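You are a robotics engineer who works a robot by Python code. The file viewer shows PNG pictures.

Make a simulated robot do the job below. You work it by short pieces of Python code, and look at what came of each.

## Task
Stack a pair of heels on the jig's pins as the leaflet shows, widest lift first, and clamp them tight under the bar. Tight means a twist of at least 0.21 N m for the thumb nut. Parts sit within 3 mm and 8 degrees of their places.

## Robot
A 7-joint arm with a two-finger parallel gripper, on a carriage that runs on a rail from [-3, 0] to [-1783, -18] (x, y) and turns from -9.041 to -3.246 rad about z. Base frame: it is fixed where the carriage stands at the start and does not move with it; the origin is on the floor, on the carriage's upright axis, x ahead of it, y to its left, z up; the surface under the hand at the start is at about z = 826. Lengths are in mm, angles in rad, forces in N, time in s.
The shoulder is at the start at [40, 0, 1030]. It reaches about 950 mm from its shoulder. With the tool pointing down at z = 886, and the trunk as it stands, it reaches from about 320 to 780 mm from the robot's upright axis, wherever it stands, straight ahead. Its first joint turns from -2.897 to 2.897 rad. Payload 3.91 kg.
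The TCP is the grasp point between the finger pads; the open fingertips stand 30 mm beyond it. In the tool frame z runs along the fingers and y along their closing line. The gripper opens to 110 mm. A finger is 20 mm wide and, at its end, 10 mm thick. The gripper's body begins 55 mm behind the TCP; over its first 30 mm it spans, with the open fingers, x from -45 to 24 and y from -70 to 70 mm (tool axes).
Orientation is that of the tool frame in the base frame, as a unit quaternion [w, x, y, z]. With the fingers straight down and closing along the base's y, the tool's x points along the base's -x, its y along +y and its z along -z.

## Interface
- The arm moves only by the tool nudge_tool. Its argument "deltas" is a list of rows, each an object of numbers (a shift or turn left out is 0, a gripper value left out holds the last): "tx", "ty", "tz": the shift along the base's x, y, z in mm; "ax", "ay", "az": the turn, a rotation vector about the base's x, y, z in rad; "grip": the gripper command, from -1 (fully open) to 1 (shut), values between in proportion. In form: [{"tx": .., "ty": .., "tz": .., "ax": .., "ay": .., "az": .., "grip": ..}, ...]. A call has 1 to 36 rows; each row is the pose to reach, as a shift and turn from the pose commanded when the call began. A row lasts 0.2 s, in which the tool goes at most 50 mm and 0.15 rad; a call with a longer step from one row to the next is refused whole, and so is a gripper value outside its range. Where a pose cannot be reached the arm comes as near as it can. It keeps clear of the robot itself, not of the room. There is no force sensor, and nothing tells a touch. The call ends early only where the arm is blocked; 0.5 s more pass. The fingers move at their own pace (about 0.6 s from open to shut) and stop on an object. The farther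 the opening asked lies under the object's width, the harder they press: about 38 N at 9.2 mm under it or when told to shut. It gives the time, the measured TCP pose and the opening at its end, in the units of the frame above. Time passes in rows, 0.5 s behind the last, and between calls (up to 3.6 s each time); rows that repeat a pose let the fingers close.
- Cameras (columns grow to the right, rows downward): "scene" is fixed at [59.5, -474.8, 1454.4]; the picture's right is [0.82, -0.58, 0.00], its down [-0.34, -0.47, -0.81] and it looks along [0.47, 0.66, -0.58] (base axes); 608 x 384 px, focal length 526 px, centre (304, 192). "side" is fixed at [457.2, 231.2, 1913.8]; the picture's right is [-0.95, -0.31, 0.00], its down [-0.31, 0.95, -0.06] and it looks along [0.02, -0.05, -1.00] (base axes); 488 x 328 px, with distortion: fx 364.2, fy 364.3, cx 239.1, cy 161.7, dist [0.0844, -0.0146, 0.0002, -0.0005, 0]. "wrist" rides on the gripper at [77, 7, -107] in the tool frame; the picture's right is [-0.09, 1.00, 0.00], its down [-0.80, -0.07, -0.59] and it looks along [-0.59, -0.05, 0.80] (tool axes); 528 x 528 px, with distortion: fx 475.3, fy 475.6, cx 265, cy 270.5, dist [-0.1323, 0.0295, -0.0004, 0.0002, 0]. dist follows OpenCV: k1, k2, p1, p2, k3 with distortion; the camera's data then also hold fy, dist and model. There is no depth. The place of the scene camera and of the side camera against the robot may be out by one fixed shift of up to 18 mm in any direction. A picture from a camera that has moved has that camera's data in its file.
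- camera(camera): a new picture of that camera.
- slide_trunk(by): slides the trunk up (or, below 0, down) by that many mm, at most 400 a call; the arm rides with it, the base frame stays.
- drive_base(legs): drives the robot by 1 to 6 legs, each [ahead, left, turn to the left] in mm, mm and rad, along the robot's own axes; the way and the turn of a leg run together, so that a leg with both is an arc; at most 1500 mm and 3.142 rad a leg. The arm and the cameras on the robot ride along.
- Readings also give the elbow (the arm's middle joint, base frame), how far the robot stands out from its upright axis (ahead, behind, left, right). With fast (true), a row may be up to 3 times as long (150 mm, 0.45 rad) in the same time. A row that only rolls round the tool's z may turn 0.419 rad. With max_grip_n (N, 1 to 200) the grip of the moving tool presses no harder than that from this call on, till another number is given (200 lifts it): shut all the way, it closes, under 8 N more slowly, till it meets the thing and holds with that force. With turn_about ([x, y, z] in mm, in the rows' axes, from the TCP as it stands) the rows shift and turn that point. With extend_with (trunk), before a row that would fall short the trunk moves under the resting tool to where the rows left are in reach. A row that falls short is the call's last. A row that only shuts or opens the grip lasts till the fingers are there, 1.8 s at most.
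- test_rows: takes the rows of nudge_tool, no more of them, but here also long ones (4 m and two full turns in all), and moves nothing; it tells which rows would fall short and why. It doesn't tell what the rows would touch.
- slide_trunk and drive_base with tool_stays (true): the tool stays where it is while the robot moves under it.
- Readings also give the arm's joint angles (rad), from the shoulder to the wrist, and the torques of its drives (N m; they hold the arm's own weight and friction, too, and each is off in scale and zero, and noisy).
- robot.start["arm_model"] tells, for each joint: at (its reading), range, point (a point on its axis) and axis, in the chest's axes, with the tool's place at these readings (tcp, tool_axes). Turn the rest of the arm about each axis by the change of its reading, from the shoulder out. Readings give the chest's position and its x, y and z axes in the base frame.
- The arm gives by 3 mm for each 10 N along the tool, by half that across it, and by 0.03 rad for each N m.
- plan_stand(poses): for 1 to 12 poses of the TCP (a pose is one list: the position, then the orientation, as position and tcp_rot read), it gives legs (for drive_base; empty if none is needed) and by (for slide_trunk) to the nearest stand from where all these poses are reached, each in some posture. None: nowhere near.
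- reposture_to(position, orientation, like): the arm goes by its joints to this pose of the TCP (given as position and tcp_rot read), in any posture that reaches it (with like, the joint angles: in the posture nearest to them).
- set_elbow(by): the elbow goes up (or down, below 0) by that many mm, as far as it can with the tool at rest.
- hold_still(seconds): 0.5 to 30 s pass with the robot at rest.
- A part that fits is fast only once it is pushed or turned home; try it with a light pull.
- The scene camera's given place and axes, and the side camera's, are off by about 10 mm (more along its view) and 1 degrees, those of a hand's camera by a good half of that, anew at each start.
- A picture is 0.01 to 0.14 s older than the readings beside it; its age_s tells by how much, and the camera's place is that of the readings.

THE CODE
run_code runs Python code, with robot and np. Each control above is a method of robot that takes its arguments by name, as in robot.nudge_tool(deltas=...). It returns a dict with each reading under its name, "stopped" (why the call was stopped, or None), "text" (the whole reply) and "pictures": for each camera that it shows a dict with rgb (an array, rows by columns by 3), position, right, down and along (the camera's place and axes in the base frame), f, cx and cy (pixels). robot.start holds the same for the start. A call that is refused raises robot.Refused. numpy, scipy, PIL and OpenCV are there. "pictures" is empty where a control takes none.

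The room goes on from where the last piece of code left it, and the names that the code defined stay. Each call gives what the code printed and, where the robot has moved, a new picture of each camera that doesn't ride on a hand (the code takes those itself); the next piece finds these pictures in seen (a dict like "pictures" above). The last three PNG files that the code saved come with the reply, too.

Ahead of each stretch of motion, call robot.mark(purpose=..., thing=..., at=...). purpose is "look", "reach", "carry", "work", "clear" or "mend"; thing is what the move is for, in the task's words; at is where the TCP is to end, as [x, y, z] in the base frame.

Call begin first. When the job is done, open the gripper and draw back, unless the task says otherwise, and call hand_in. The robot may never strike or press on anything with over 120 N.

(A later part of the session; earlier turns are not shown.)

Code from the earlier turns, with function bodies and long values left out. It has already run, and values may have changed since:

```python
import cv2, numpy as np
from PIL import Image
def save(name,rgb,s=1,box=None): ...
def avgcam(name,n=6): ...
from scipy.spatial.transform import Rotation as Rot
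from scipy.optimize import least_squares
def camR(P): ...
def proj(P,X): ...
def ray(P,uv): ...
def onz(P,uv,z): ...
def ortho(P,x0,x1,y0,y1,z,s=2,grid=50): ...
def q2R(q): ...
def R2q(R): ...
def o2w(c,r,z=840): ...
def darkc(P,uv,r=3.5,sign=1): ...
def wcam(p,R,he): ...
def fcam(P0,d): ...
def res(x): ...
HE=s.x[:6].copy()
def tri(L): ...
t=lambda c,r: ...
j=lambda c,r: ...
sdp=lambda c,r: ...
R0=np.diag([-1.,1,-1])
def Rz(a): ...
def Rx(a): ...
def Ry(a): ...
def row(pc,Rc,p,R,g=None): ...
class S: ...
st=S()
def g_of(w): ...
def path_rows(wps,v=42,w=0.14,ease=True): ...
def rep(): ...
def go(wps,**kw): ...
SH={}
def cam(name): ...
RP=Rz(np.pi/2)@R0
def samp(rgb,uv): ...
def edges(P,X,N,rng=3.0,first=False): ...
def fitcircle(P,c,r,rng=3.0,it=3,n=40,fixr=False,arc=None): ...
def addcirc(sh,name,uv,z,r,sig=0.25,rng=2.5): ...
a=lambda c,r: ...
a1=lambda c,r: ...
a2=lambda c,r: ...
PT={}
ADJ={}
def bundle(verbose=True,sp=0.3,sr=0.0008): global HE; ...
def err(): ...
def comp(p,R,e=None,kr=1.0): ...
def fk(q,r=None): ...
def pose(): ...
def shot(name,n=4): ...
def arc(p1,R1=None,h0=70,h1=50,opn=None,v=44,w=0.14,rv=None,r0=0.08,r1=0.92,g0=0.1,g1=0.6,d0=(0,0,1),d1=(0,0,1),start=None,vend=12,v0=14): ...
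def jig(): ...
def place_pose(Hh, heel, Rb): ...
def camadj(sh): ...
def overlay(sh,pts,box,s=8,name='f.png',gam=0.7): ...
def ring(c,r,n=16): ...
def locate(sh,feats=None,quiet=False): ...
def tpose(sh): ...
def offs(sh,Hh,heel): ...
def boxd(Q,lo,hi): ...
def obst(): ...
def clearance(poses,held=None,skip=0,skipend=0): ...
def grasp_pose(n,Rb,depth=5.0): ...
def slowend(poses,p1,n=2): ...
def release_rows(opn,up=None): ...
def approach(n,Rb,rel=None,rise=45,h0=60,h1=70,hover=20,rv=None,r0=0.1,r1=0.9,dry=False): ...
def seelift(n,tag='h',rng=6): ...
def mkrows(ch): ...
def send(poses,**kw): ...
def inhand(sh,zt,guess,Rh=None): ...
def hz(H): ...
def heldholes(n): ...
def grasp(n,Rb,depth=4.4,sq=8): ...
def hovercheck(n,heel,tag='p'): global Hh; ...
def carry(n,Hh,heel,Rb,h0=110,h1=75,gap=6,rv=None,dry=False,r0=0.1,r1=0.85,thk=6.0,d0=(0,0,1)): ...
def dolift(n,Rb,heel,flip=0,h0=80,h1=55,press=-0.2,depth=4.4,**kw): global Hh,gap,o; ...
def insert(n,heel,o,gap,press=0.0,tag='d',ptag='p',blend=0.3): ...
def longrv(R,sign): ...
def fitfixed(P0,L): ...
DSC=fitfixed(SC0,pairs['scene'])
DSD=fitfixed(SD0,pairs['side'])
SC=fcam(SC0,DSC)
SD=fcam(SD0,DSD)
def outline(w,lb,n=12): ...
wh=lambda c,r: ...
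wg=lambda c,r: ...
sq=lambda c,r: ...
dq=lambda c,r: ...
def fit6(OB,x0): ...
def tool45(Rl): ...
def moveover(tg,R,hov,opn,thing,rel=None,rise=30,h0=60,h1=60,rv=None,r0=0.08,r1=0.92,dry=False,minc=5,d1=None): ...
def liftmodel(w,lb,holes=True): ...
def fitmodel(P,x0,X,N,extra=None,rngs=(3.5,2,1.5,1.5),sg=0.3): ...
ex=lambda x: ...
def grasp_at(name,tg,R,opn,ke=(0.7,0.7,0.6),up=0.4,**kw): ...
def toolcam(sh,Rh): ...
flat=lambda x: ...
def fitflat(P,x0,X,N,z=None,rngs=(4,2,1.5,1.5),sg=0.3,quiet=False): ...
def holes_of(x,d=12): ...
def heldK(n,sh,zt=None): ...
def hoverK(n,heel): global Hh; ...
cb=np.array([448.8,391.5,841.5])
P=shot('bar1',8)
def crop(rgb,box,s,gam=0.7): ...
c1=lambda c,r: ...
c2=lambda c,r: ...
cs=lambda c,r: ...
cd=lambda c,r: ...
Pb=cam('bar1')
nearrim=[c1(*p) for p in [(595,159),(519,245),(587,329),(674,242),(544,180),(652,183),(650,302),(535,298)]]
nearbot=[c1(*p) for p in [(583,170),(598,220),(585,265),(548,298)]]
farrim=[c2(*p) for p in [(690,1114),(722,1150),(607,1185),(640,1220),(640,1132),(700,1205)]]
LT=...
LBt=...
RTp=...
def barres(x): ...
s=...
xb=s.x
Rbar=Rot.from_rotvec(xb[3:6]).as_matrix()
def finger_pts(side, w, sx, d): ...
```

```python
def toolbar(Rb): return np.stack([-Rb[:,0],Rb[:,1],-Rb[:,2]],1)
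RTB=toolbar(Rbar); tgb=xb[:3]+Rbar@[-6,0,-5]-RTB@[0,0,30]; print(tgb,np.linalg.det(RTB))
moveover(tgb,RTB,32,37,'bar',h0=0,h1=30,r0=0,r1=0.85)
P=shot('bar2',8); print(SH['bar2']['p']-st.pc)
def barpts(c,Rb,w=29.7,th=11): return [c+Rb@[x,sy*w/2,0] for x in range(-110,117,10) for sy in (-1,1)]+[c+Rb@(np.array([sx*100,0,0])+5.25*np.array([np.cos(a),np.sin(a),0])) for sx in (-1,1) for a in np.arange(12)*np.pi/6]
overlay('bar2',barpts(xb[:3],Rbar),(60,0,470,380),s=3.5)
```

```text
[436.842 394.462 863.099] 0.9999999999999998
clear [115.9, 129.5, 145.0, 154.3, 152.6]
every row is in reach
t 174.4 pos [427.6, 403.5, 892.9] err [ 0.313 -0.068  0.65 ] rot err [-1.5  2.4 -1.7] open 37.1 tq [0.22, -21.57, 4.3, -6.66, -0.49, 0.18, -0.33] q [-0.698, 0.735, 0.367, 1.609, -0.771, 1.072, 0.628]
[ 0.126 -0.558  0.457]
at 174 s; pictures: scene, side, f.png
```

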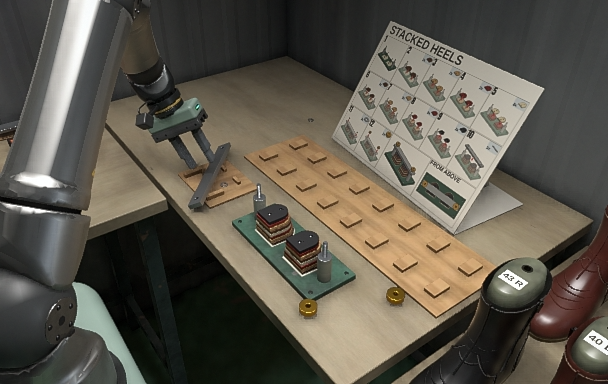

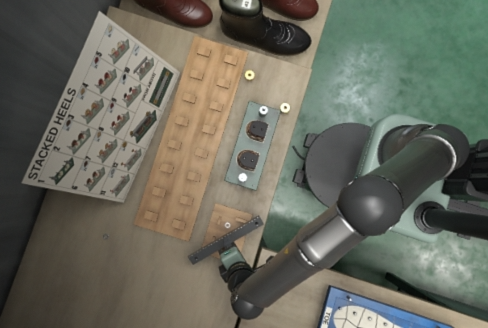

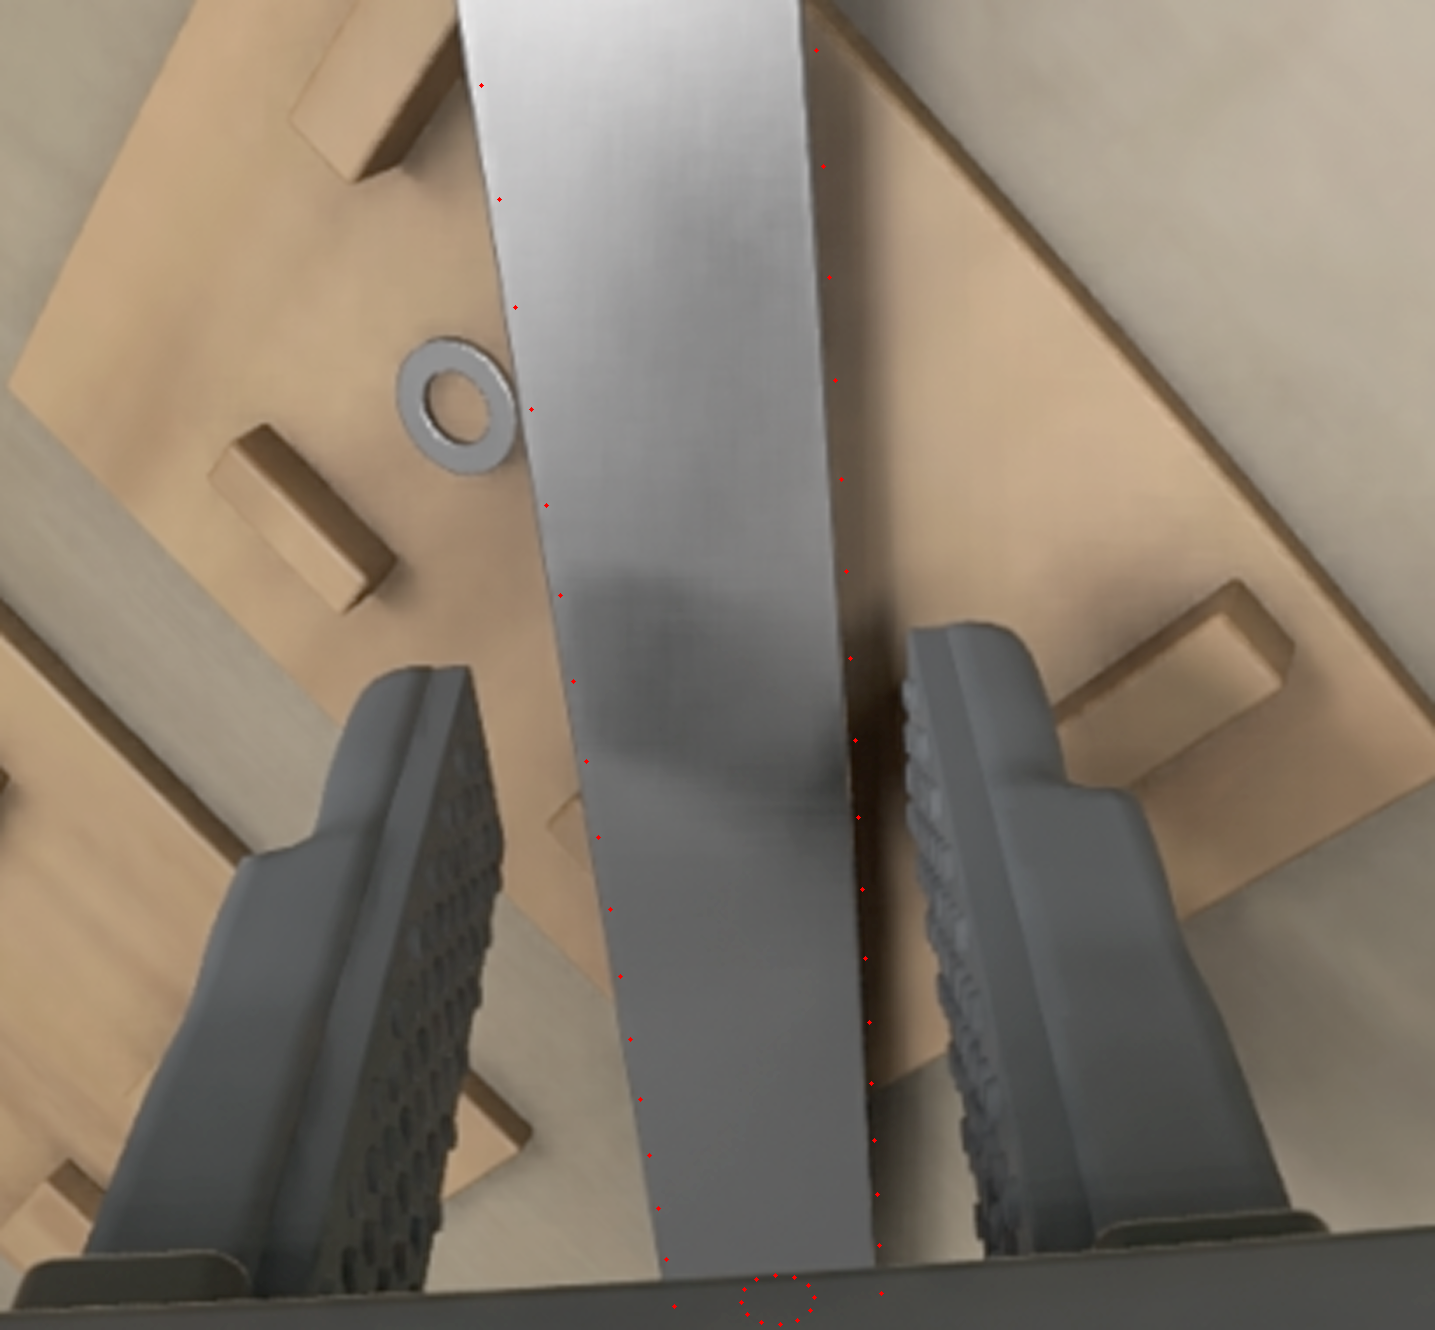

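```python
b2=lambda c,r:np.array([60+c/3.5-.5,r/3.5-.5])
def edgepts(P,c,Rb,y,xs,rng=4):
    X=np.array([c+Rb@[x,y,0] for x in xs]); N=np.tile(Rb[:,1]*np.sign(y),(len(xs),1)); edges.up=Rb[:,2]; uv,w=edges(P,X,N,rng); edges.up=np.array([0,0,1.]); return uv[w>3]
P2=cam('bar2'); xs=np.arange(-55,85,5.)
E2={sy:edgepts(P2,xb[:3],Rbar,sy*14.85,xs,rng=7) for sy in (-1,1)}; print(len(E2[-1]),len(E2[1]))
def wash_uv(P,c,rng=3):
    c1_,r1,e1=fitcircle(P,c,7.9,rng=rng); c2_,r2,e2=fitcircle(P,c1_,4.3,rng=2); print('  washer',c1_,round(r1,2),round(e1,2),c2_,round(r2,2),round(e2,2)); return proj(P,c1_)
ZW=826.0
wc=onz(Pb,c1(251,1265),ZW)
TIE={'wash':[('bar1',wash_uv(Pb,wc),.3),('bar2',wash_uv(P2,onz(P2,b2(457,405),ZW)),.3)],
'b1a':[('bar1',c1(50,910),.5),('bar2',b2(289,118),.5)],'b1b':[('bar1',c1(145,992),.5),('bar2',b2(353,183),.5)],
'trc':[('bar1',np.array(a(207,478)),.6),('bar2',b2(8,385),.6)],'sBa':[('bar1',c2(175,378),.5),('bar2',b2(548,826),.5)],'ltr':[('bar1',np.array(a(533,840)),.8),('bar2',b2(526,1146),.8)]}
def camd(sh,d):
    s=SH[sh]; P=wcam(s['p']+d[:3],Rot.from_rotvec(d[3:]).as_matrix()@s['R'],HE); P['rgb']=s['rgb']; return P
def joint(shs,EE,TIE,x0=None):
    tn=list(TIE); ns=len(shs)
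    def f(x):
        global Pb
        D=x[10:10+6*ns].reshape(-1,6); C={s_:camd(s_,D[i]) for i,s_ in enumerate(shs)}; X=x[10+6*ns:].reshape(-1,3); Pb=C['bar1']
        out=[barres(x[:10]),(D[:,:3]/0.5).ravel(),(D[:,3:]/0.0012).ravel()]; Rb=Rot.from_rotvec(x[3:6]).as_matrix()
        for s_,E in EE.items():
            for sy in (-1,1):
                d=ray(C[s_],E[sy])@Rb; o=(C[s_]['position']-x[:3])@Rb; y=(o+d*((-0.2-o[2])/d[:,2])[:,None])[:,1]; out.append((sy*y-x[6]/2)/0.25)
        for i,n in enumerate(tn):
            for s_,uv,sg in TIE[n]: out.append((proj(C[s_],X[i])-uv)/sg)
        return np.concatenate(out)
    x0=np.r_[xb,np.zeros(6*ns),np.concatenate([tri([(cam(s_),uv) for s_,uv,_ in TIE[n]])[0] for n in tn])]
    s=least_squares(f,x0,loss='soft_l1',x_scale='jac'); x=s.x; sd=np.sqrt(np.diag(np.linalg.inv(s.jac.T@s.jac)))
    Rb=Rot.from_rotvec(x[3:6]).as_matrix(); print(x[:10],'roll',np.degrees(np.arccos(Rb[2,2])),'\nsd',sd[:10],'cost',s.cost,len(s.fun))
    for i,s_ in enumerate(shs): ADJ[s_]=x[10+6*i:16+6*i]; print(s_,ADJ[s_][:3],ADJ[s_][3:]*1000)
    X={n:x[10+6*ns:].reshape(-1,3)[i] for i,n in enumerate(tn)}; print(X)
    return x[:10],X
xb2,XT=joint(['bar1','bar2'],{'bar2':E2},TIE); Rbar2=Rot.from_rotvec(xb2[3:6]).as_matrix()
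for sx in (-1,0,1): print([xb2[:3]+Rbar2@[sx*60,sy*xb2[6]/2,-xb2[7]] for sy in (-1,1)])
```

```text
28 28
  washer [458.896 350.005 826.   ] 7.91 0.1 [458.881 350.129 826.   ] 4.36 0.1
  washer [460.58  350.419 826.   ] 8.11 0.07 [460.402 350.375 826.   ] 4.35 0.07
[449.261 391.694 840.532  -0.408  -0.174   0.813  29.842  10.735 233.408   5.271] roll 24.68811434080041 
sd [0.4   0.347 0.486 0.012 0.005 0.001 0.123 0.401 1.535 0.059] cost 31.027365496808144 160
bar1 [ 0.809 -0.137  0.517] [ 0.07  -0.468  0.526]
bar2 [-0.359  0.006 -0.289] [-0.119  0.22  -0.615]
{'wash': array([460.481, 350.274, 825.23 ]), 'b1a': array([443.382, 319.746, 834.089]), 'b1b': array([444.006, 328.861, 833.012]), 'trc': array([512.946, 300.672, 825.035]), 'sBa': array([490.237, 393.495, 831.824]), 'ltr': array([554.838, 430.852, 821.773])}
[array([421.803, 335.363, 837.26 ]), array([401.847, 353.719, 824.796])]
[array([462.506, 379.444, 837.01 ]), array([442.55 , 397.801, 824.546])]
[array([503.209, 423.526, 836.76 ]), array([483.253, 441.882, 824.297])]
at 174 s; pictures: none, as the robot has not moved
```

```python
RTB=toolbar(Rbar2); tgb=xb2[:3]+Rbar2@[-6,0,-5.2]-RTB@[0,0,30]
e=tpose('bar2')[0]-st.pc; t_=tgb-0.7*e; ax=-RTB[:,2]
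go([dict(p=t_+18*ax,R=RTB),dict(p=t_+7*ax),dict(p=t_+1.5*ax),dict(p=t_),dict(open=15)])
P=shot('bar3',8); print(SH['bar3']['p']-tgb)
overlay('bar3',barpts(xb2[:3],Rbar2)+list(XT.values()),(60,0,470,380),s=3.5)
```

```text
t 175.9 pos [436.3, 395.7, 865.5] err [-1.508  0.932  2.527] rot err [ 8.1  0.6 -2. ] open 29.5 tq [1.19, -18.55, 1.41, -4.91, -0.49, 0.52, -0.34] q [-0.696, 0.775, 0.339, 1.623, -0.805, 1.011, 0.651]
[-1.237  1.074  1.316]
at 176 s; pictures: scene, side, f.png
```

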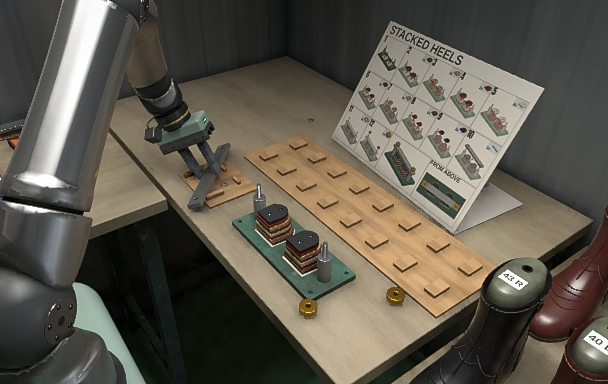

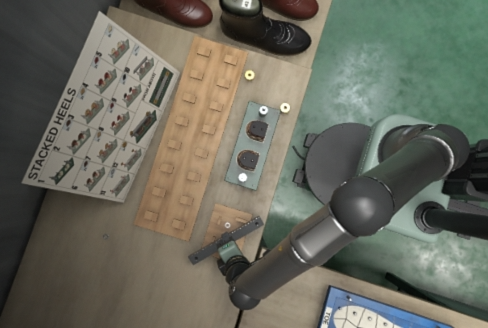

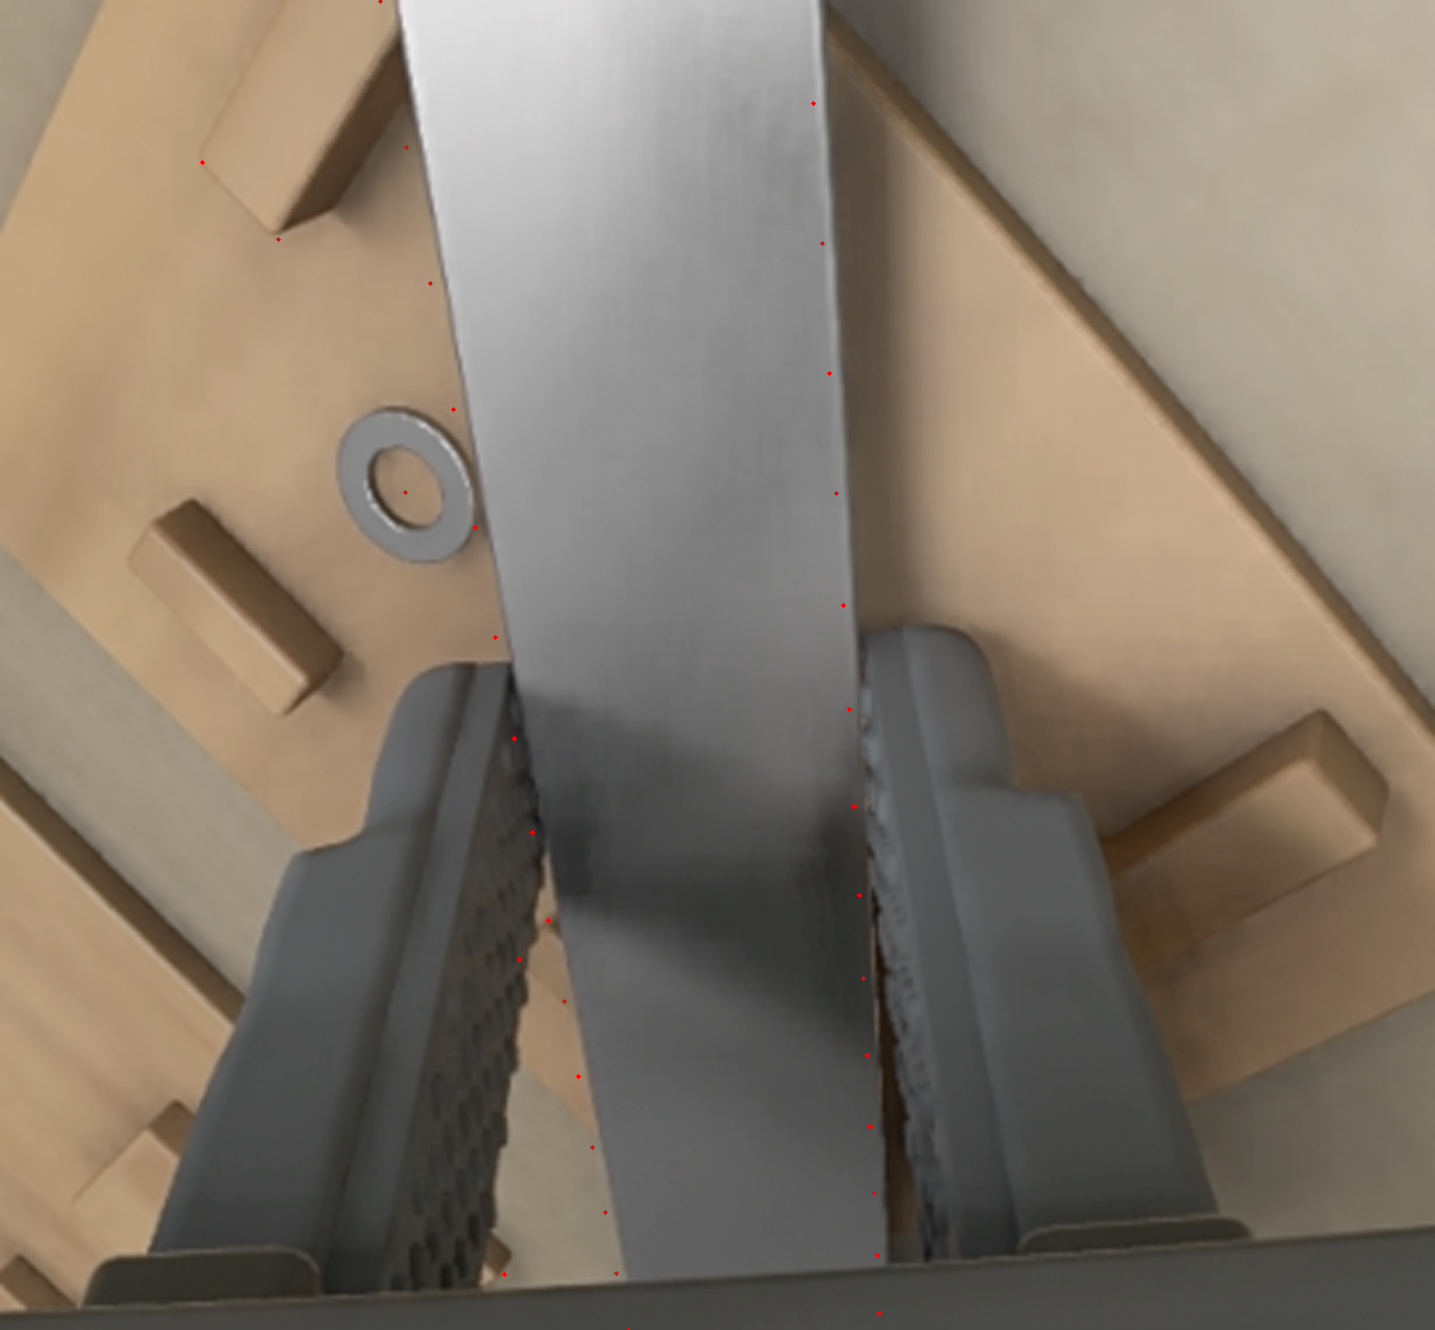

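```python
P3=cam('bar3')
TIE['wash'].append(('bar3',wash_uv(P3,onz(P3,b2(406,485),825.3)),.3))
TIE['b1a'].append(('bar3',b2(199,152),.5)); TIE['b1b'].append(('bar3',b2(275,234),.5)); TIE['sBa'].append(('bar3',b2(519,952),1.5))
TIE['sAa']=[('bar2',b2(208,475),.5),('bar3',b2(128,563),.5)]; TIE['sAb']=[('bar2',b2(345,613),.5),('bar3',b2(286,715),.5)]
TIE['b2a']=[('bar2',b2(1222,612),.5),('bar3',b2(1310,765),.5)]; TIE['b2b']=[('bar2',b2(1285,688),.5),('bar3',b2(1379,845),.5)]
TIE['b2c']=[('bar2',b2(1237,578),.5),('bar3',b2(1322,708),.5)]
xb3,XT=joint(['bar1','bar2','bar3'],{'bar2':E2},TIE); Rbar3=Rot.from_rotvec(xb3[3:6]).as_matrix()
p,R=tpose('bar3'); cin=R.T@(xb3[:3]-p); Rin=R.T@Rbar3; print('bar in tool, if unmoved',cin,'\n',Rin)
def barhand(sh,cin,Rin,rng=8):
    Pt=toolcam(sh,R0); c=R0@cin; Rb=R0@Rin; xs=np.r_[np.arange(-52,-18,2.5),np.arange(12,58,3.)]
    for rg in (rng,2.5,1.5):
        E={sy:edgepts(Pt,c,Rb,sy*xb3[6]/2,xs,rng=rg) for sy in (-1,1)}
        def mk(y): return c+Rb@[0,y[0],y[1]],Rb@Rot.from_rotvec([0,y[2],y[3]]).as_matrix()
        def f(y):
            cc,RR=mk(y); out=[]
            for sy in (-1,1):
                d=ray(Pt,E[sy])@RR; o=(Pt['position']-cc)@RR; out.append((sy*(o+d*((-0.2-o[2])/d[:,2])[:,None])[:,1]-xb3[6]/2)/0.06)
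            return np.concatenate(out)
        s=least_squares(f,np.zeros(4),loss='soft_l1',x_scale='jac'); c,Rb=mk(s.x)
    print('  rms',np.std(s.fun)*0.06,'sd',np.sqrt(np.diag(np.linalg.inv(s.jac.T@s.jac))))
    return R0.T@c,R0.T@Rb
c_,R_=barhand('bar3',cin,Rin); print(c_,'\n',R_)
p2,R2_=tpose('bar2'); ci2=R2_.T@(xb3[:3]-p2); Ri2=R2_.T@Rbar3; c2_,R2b=barhand('bar2',ci2,Ri2); print('check on bar2',c2_-ci2,(R2b-Ri2)[:,0])
```

```text
washer [460.305 349.902 825.3  ] 8.11 0.04 [460.146 349.802 825.3  ] 4.3 0.07
[449.133 391.537 840.635  -0.407  -0.173   0.813  29.824  10.748 233.4     5.269] roll 24.660603163283557 
sd [0.361 0.327 0.464 0.011 0.005 0.001 0.12  0.398 1.525 0.059] cost 34.55691930234666 194
bar1 [ 0.684 -0.276  0.556] [ 0.047 -0.5    0.442]
bar2 [-0.382 -0.13  -0.288] [-0.099  0.407 -0.552]
bar3 [0.125 0.302 0.017] [-0.063 -0.165  0.028]
{'wash': array([460.404, 350.18 , 825.325]), 'b1a': array([443.095, 319.508, 834.224]), 'b1b': array([443.847, 328.713, 833.203]), 'trc': array([512.891, 300.539, 825.022]), 'sBa': array([490.175, 393.354, 831.78 ]), 'ltr': array([554.746, 430.712, 821.791]), 'sAa': array([488.346, 333.56 , 833.848]), 'sAb': array([491.633, 356.34 , 830.027]), 'b2a': array([401.596, 418.544, 837.665]), 'b2b': array([404.06 , 429.901, 831.791]), 'b2c': array([404.214, 420.173, 822.93 ])}
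bar in tool, if unmoved [-5.461 -1.213 26.668] 
 [[-1.     0.003 -0.004]
 [ 0.003  1.     0.005]
 [ 0.004  0.005 -1.   ]]
  rms 0.0970239513857206 sd [0.017 0.115 0.003 0.   ]
[-5.461 -0.049 27.328] 
 [[-0.999  0.006  0.034]
 [ 0.007  1.     0.005]
 [-0.034  0.005 -0.999]]
  rms 0.11766703363108481 sd [0.014 0.135 0.003 0.   ]
check on bar2 [-0.001 -0.054  0.727] [ 0.001  0.003 -0.046]
at 176 s; pictures: none, as the robot has not moved
```

```python
CB=np.array([-5.46,-0.05,26.65]); UB=np.array([-1,0.004,0.005]); UB/=np.linalg.norm(UB); TB=11.0
HB=np.array([CB+100*UB,CB-100*UB])   # far hole (goes to the left stud), near hole
SM=(PT['studL']+PT['studR'])/2; us=(PT['studL']-PT['studR']); us/=np.linalg.norm(us)
def barpose(HB):
    u=RP@(HB[0]-HB[1]); u/=np.linalg.norm(u); R=Rot.from_rotvec(np.cross(u,us)).as_matrix()@RP; return SM-R@HB.mean(0)+[0,0,TB],R
pB,RBp=barpose(HB); print(pB,Rot.from_matrix(RBp@RP.T).as_rotvec())
rows=slowend(arc(pB+[0,0,16],RBp,h0=190,h1=50,d0=(-0.1,0.1,0.99),r0=0.1,r1=0.85,v=38,w=0.1,v0=8),pB+[0,0,9],2)
cl=clearance(rows,held=([-123,-15,26.6],[112,15,38])); print(cl); t_=robot.test_rows(deltas=mkrows(rows))['text']; print(t_)
print([np.round(min((p+R@np.array([sx,sy,38]))[2] for sx in (-123,112) for sy in (-15,15))) for p,R,g in rows])
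```

```text
[460.602  99.235 947.899] [0.005 0.    0.005]
[104.6, 102.7, 93.4, 78.1, 67.2, 61.3, 59.0, 57.6, 55.0, 50.6, 43.1, 28.8, 14.2, 10.7, 7.2]
every row is in reach
[np.float64(838.0), np.float64(869.0), np.float64(897.0), np.float64(920.0), np.float64(937.0), np.float64(949.0), np.float64(956.0), np.float64(961.0), np.float64(962.0), np.float64(961.0), np.float64(953.0), np.float64(940.0), np.float64(925.0), np.float64(922.0), np.float64(918.0)]
at 176 s; pictures: scene, side
```

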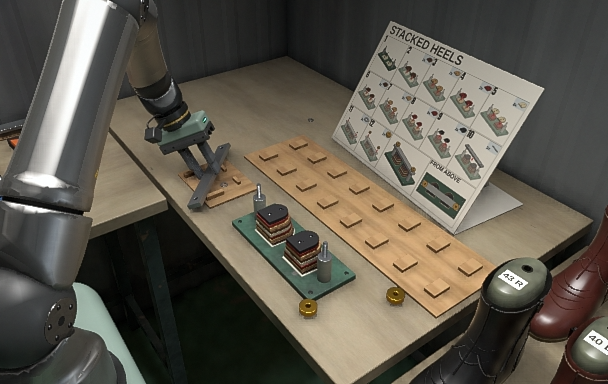

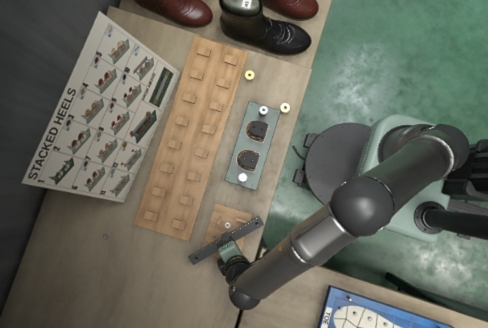

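```python
robot.mark(purpose='carry',thing='bar',at=[460.6,99.2,917.5])
go([dict(p=st.pc+[-2,2,7]),dict(p=st.pc+[-3,3,18])])
P=shot('bar4',8); c4,R4=barhand('bar4',c_,R_,rng=4); print(c4,'\n',R4); save('a.png',np.hstack([SH['bar3']['rgb'][:380,100:430],P['rgb'][:380,100:430]]),2.2)
```

```text
t 176.7 pos [434.4, 397.2, 881.5] err [-0.408 -0.568  0.527] rot err [ 2.2  4.4 -3.5] open 29.5 tq [-0.08, -22.48, 4.04, -7.38, -0.51, 0.42, -0.34] q [-0.681, 0.752, 0.37, 1.62, -0.799, 1.049, 0.641]
  rms 0.10998202227931084 sd [0.017 0.121 0.003 0.   ]
[-5.465 -0.062 27.443] 
 [[-0.999  0.006  0.035]
 [ 0.007  1.     0.005]
 [-0.035  0.005 -0.999]]
at 177 s; pictures: scene, side, a.png
```

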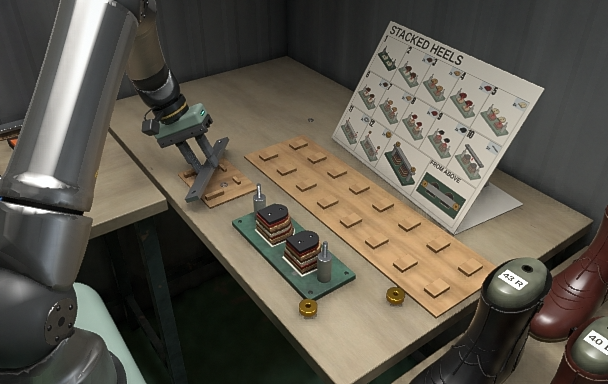

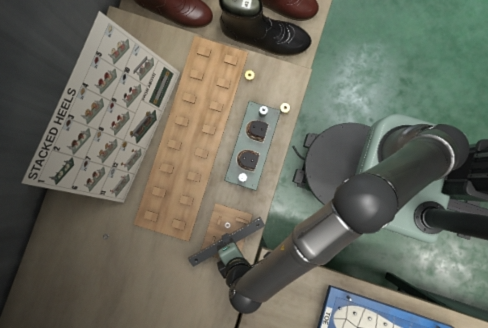

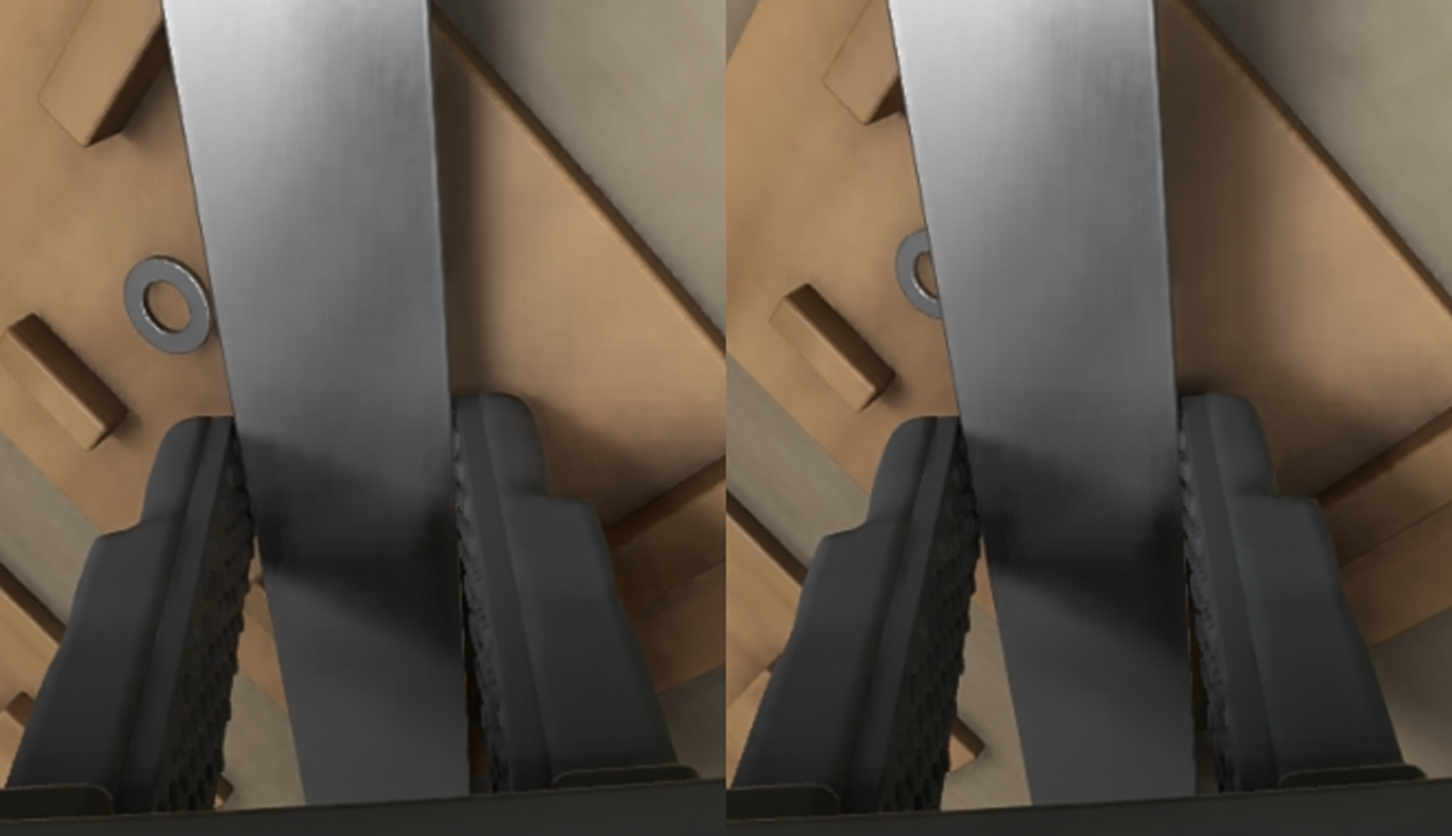

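```python
rows=slowend(arc(pB+[0,0,15],RBp,h0=140,h1=45,d0=(-0.05,0.05,0.99),r0=0.06,r1=0.85,v=36,w=0.1,v0=10),pB+[0,0,8],2)
cl=clearance(rows,held=([-123,-15,26.6],[112,15,38])); print(cl); assert min(cl)>5
send(rows); rep(); P=shot('bar5',8); c5,R5=barhand('bar5',c4,R4,rng=4); print(c5,'\n',R5,SH['bar5']['p']-st.pc); save('a.png',P['rgb'],2.5)
SCn=fcam(avgcam('scene'),DSC); SDn=fcam(avgcam('side'),DSD)
def drawpts(P,pts,box,s,gam=0.75):
    im=crop(P['rgb'],box,s,gam)
    for uv in proj(P,np.array(pts)): cv2.circle(im,tuple(int(v) for v in (uv-np.array(box[:2])+.5)*s),2,(255,0,0),-1)
    return im
p,R=SH['bar5']['p'],SH['bar5']['R']; Hw=p+HB@R.T; print(Hw-np.array([PT['studL'],PT['studR']]))
pts=ring(Hw[0],5.25,10)+ring(Hw[1],5.25,10)+ring(PT['studL'],3,6)+ring(PT['studR'],3,6)
Image.fromarray(np.hstack([drawpts(SCn,pts,(235,160,285,215),14),drawpts(SCn,pts,(300,215,350,270),14)])).save('f.png')
```

```text
[108.1, 95.9, 78.5, 61.4, 50.9, 46.7, 45.8, 44.7, 42.6, 38.2, 27.0, 13.2, 9.7, 6.2]
t 179.9 pos [462.8, 99.4, 955.5] err [ 2.198  0.165 -0.399] rot err [-2.2 -0.  -5.2] open 29.5 tq [-0.67, -14.74, 4.1, -7.32, -0.16, -0.16, -0.26] q [0.347, 0.363, 0.679, 2.04, -0.3, 0.834, -1.07]
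  rms 0.17308000106103047 sd [0.018 0.13  0.003 0.   ]
[-5.478 -0.072 27.824] 
 [[-0.999  0.005  0.032]
 [ 0.005  1.     0.005]
 [-0.032  0.005 -0.999]] [ 0.756 -0.35  -0.312]
scene diff 0.8001958835891813
side diff 0.806317056510729
[[ 1.224 -0.342 18.44 ]
 [ 0.314 -0.484 18.91 ]]
at 180 s; pictures: scene, side, a.png, f.png
```

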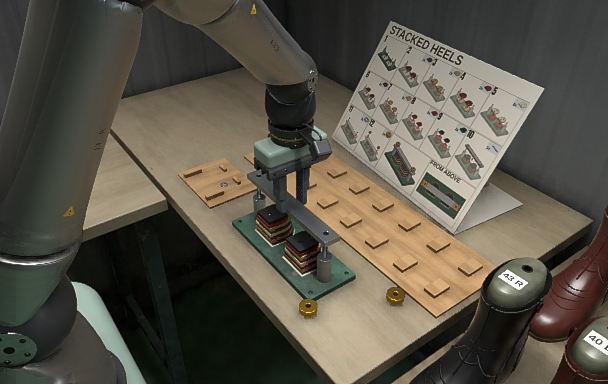

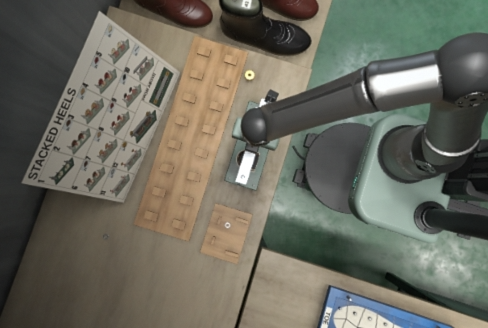

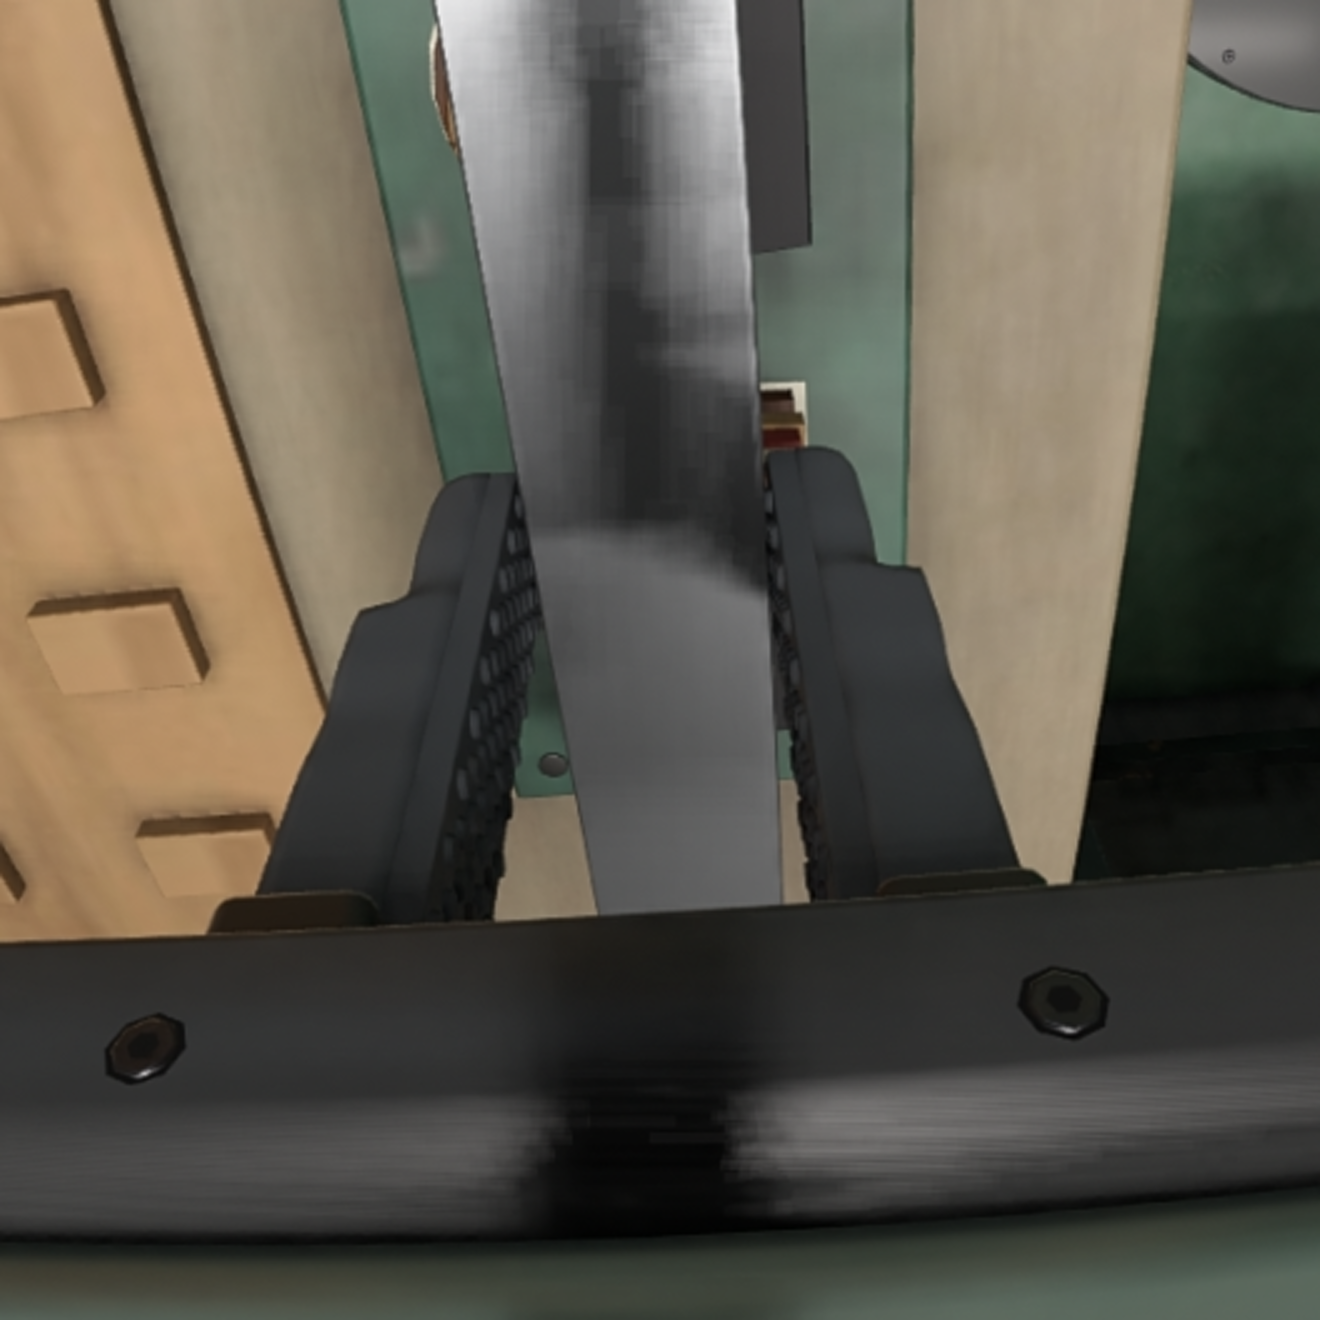

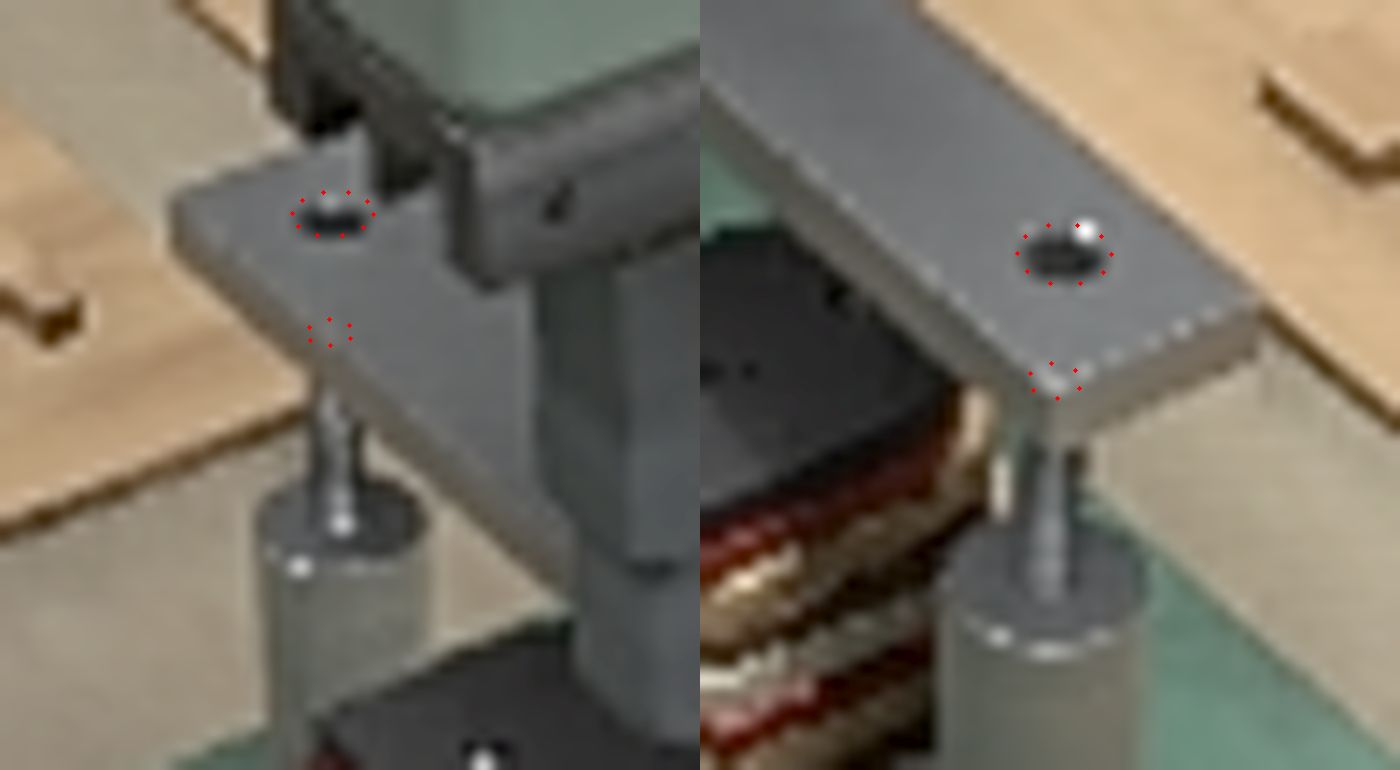

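```python
def cornersub(P,uv,win=4):
    g=cv2.cvtColor(P['rgb'],cv2.COLOR_RGB2GRAY); c=np.float32([[uv]]); cv2.cornerSubPix(g,c,(win,win),(-1,-1),(3,40,0.01)); return c[0,0].astype(float)
wcn=[]
for s_,uv in [('A2',a1(497,1349)),('B60bd',(356,342)),('T57bd',(352,333))]:
    Q=camadj(s_); u=cornersub(Q,uv,2); X=onz(Q,u,830.5); print(s_,u,X); wcn.append(X)
WC=np.mean(wcn,0)
ja=jig()['L'][1]; JR=Rz(ja); JC=np.r_[SM[:2],830.4]
def plate_edge(Q,side,ys,rng=5):
    X=np.array([JC+JR@[side*49.6,y,-0.5] for y in ys]); N=np.tile(JR[:,0]*side,(len(ys),1)); uv,w=edges(Q,X,N,rng); return uv[w>4]
def edge_x(Q,uv): return ((onz(Q,uv,829.9)-JC)@JR)[:,0]
for s_ in ('B60bp','T57bp','R54ap','C52bp','K42ap'):
    Q=camadj(s_); print(s_,[np.round(np.median(edge_x(Q,plate_edge(Q,sd_,np.arange(-90,-25,4.)))),2) for sd_ in (-1,1)])
Q=cam('bar5'); print('bar5',[np.round(edge_x(Q,plate_edge(Q,sd_,np.arange(-45,45,10.))),2) for sd_ in (-1,1)])
u=cornersub(Q,a(806,382),2); print(onz(Q,u,830.5)-WC)
c,r,e=fitcircle(Q,PT['scLf'],3.9,rng=3); print(c-PT['scLf'],r,e)
```

```text
A2 [111.842 167.926] [432.161 120.764 830.5  ]
B60bd [356.117 341.87 ] [432.15  121.248 830.5  ]
T57bd [351.308 332.807] [432.325 121.375 830.5  ]
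B60bp [np.float64(-49.81), np.float64(49.62)]
T57bp [np.float64(-49.77), np.float64(49.67)]
R54ap [np.float64(-49.62), np.float64(49.65)]
C52bp [np.float64(-49.71), np.float64(49.6)]
K42ap [np.float64(-49.83), np.float64(49.74)]
bar5 [array([-49.86, -49.86, -49.68, -49.67, -49.68, -49.83, -49.62, -49.66, -49.81]), array([50.01, 49.99, 49.9 , 50.07, 49.93, 49.99, 49.97, 50.08, 51.97])]
[0.269 0.276 0.   ]
[ 0.07  -0.239  0.   ] 4.218034576541207 0.14609974837043346
at 180 s; pictures: none, as the robot has not moved
```

```python
b=st.pc+[-0.55,0.35,0]; R=Rz(0.004)@st.Rc
go([dict(p=b-[0,0,4],R=R),dict(p=b-[0,0,8]),dict(p=b-[0,0,11]),dict(p=b-[0,0,15])])
P=shot('bar6',6); c6,R6=barhand('bar6',c5,R5,rng=4); print(c6,R6[:,0],SH['bar6']['p']-st.pc)
SCn=fcam(avgcam('scene'),DSC); p,R=SH['bar6']['p'],SH['bar6']['R']; Hw=p+HB@R.T; print(Hw-np.array([PT['studL'],PT['studR']]))
pts=ring(Hw[0],5.25,10)+ring(Hw[1],5.25,10)
Image.fromarray(np.hstack([drawpts(SCn,pts,(235,160,285,215),12),drawpts(SCn,pts,(300,215,350,270),12)])).save('f.png')
```

```text
t 181.0 pos [460.5, 100.3, 940.1] err [ 0.448  0.715 -0.799] rot err [-0.8 -1.5  4.9] open 29.5 tq [0.38, -15.67, 4.35, -6.93, -0.12, -0.14, -0.25] q [0.33, 0.391, 0.663, 2.056, -0.33, 0.798, -1.052]
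  rms 0.1671780380582168 sd [0.016 0.124 0.004 0.   ]
[-5.497 -0.162 28.398] [-1.     0.002 -0.013] [ 0.622 -0.125 -1.509]
scene diff 0.7996205112390351
[[-0.705  0.235  2.3  ]
 [ 0.788  0.119  2.661]]
at 181 s; pictures: scene, side, f.png
```

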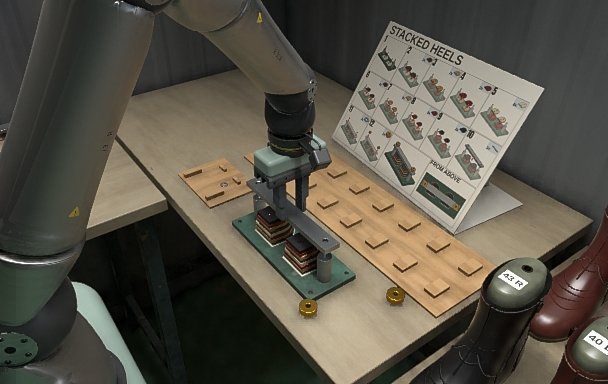

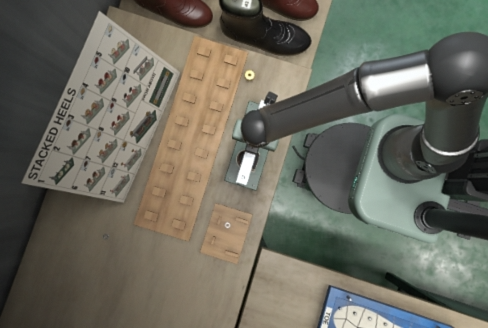

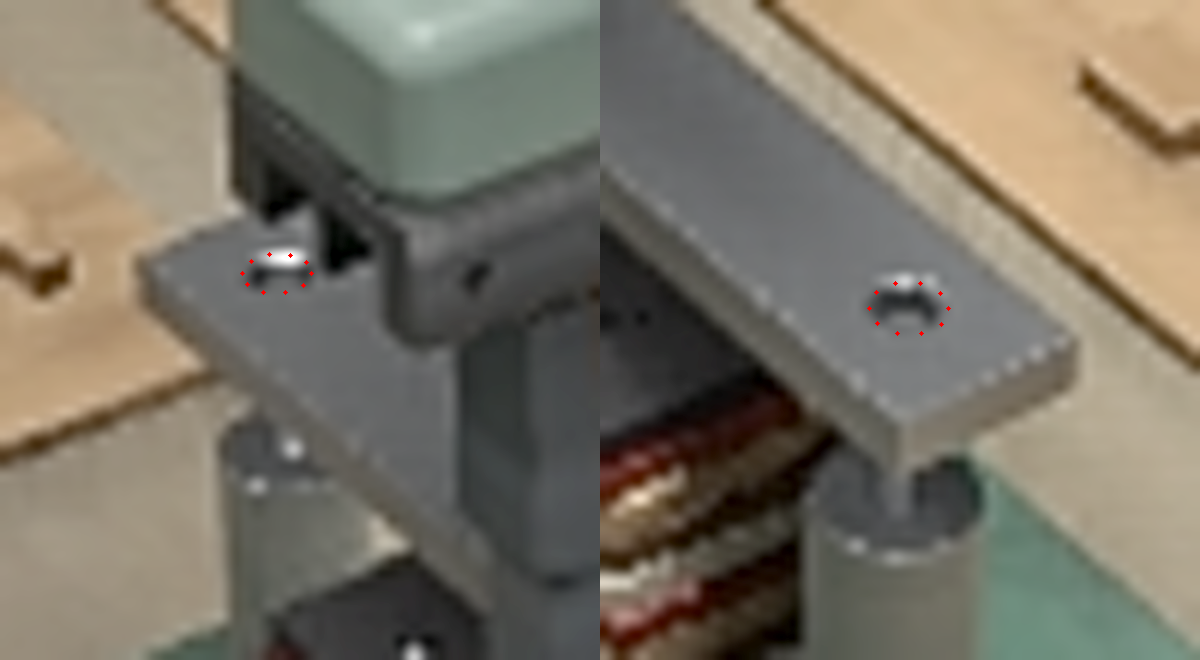

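```python
b=st.pc.copy(); R=Rz(-0.004)@st.Rc
go([dict(p=b-[0,0,9],R=R),dict(p=b-[0,0,17]),dict(p=b-[0,0,21]),dict(p=b-[0,0,23.5])])
P=shot('bar7',6); print(SH['bar7']['p'],SH['bar7']['p']-st.pc)
SCn=fcam(avgcam('scene'),DSC); Image.fromarray(crop(SCn['rgb'],(225,160,365,305),8)).save('f.png')
```

```text
t 182.1 pos [460.4, 98.9, 916.4] err [ 0.348 -0.685 -0.999] rot err [ 3.5 -2.9  8.9] open 29.5 tq [0.56, -14.27, 4.62, -6.87, -0.08, -0.17, -0.27] q [0.305, 0.433, 0.635, 2.077, -0.368, 0.742, -1.021]
[460.062  99.028 916.469] [ 0.01  -0.557 -0.93 ]
scene diff 0.7990522775036549
at 182 s; pictures: scene, side, f.png
```

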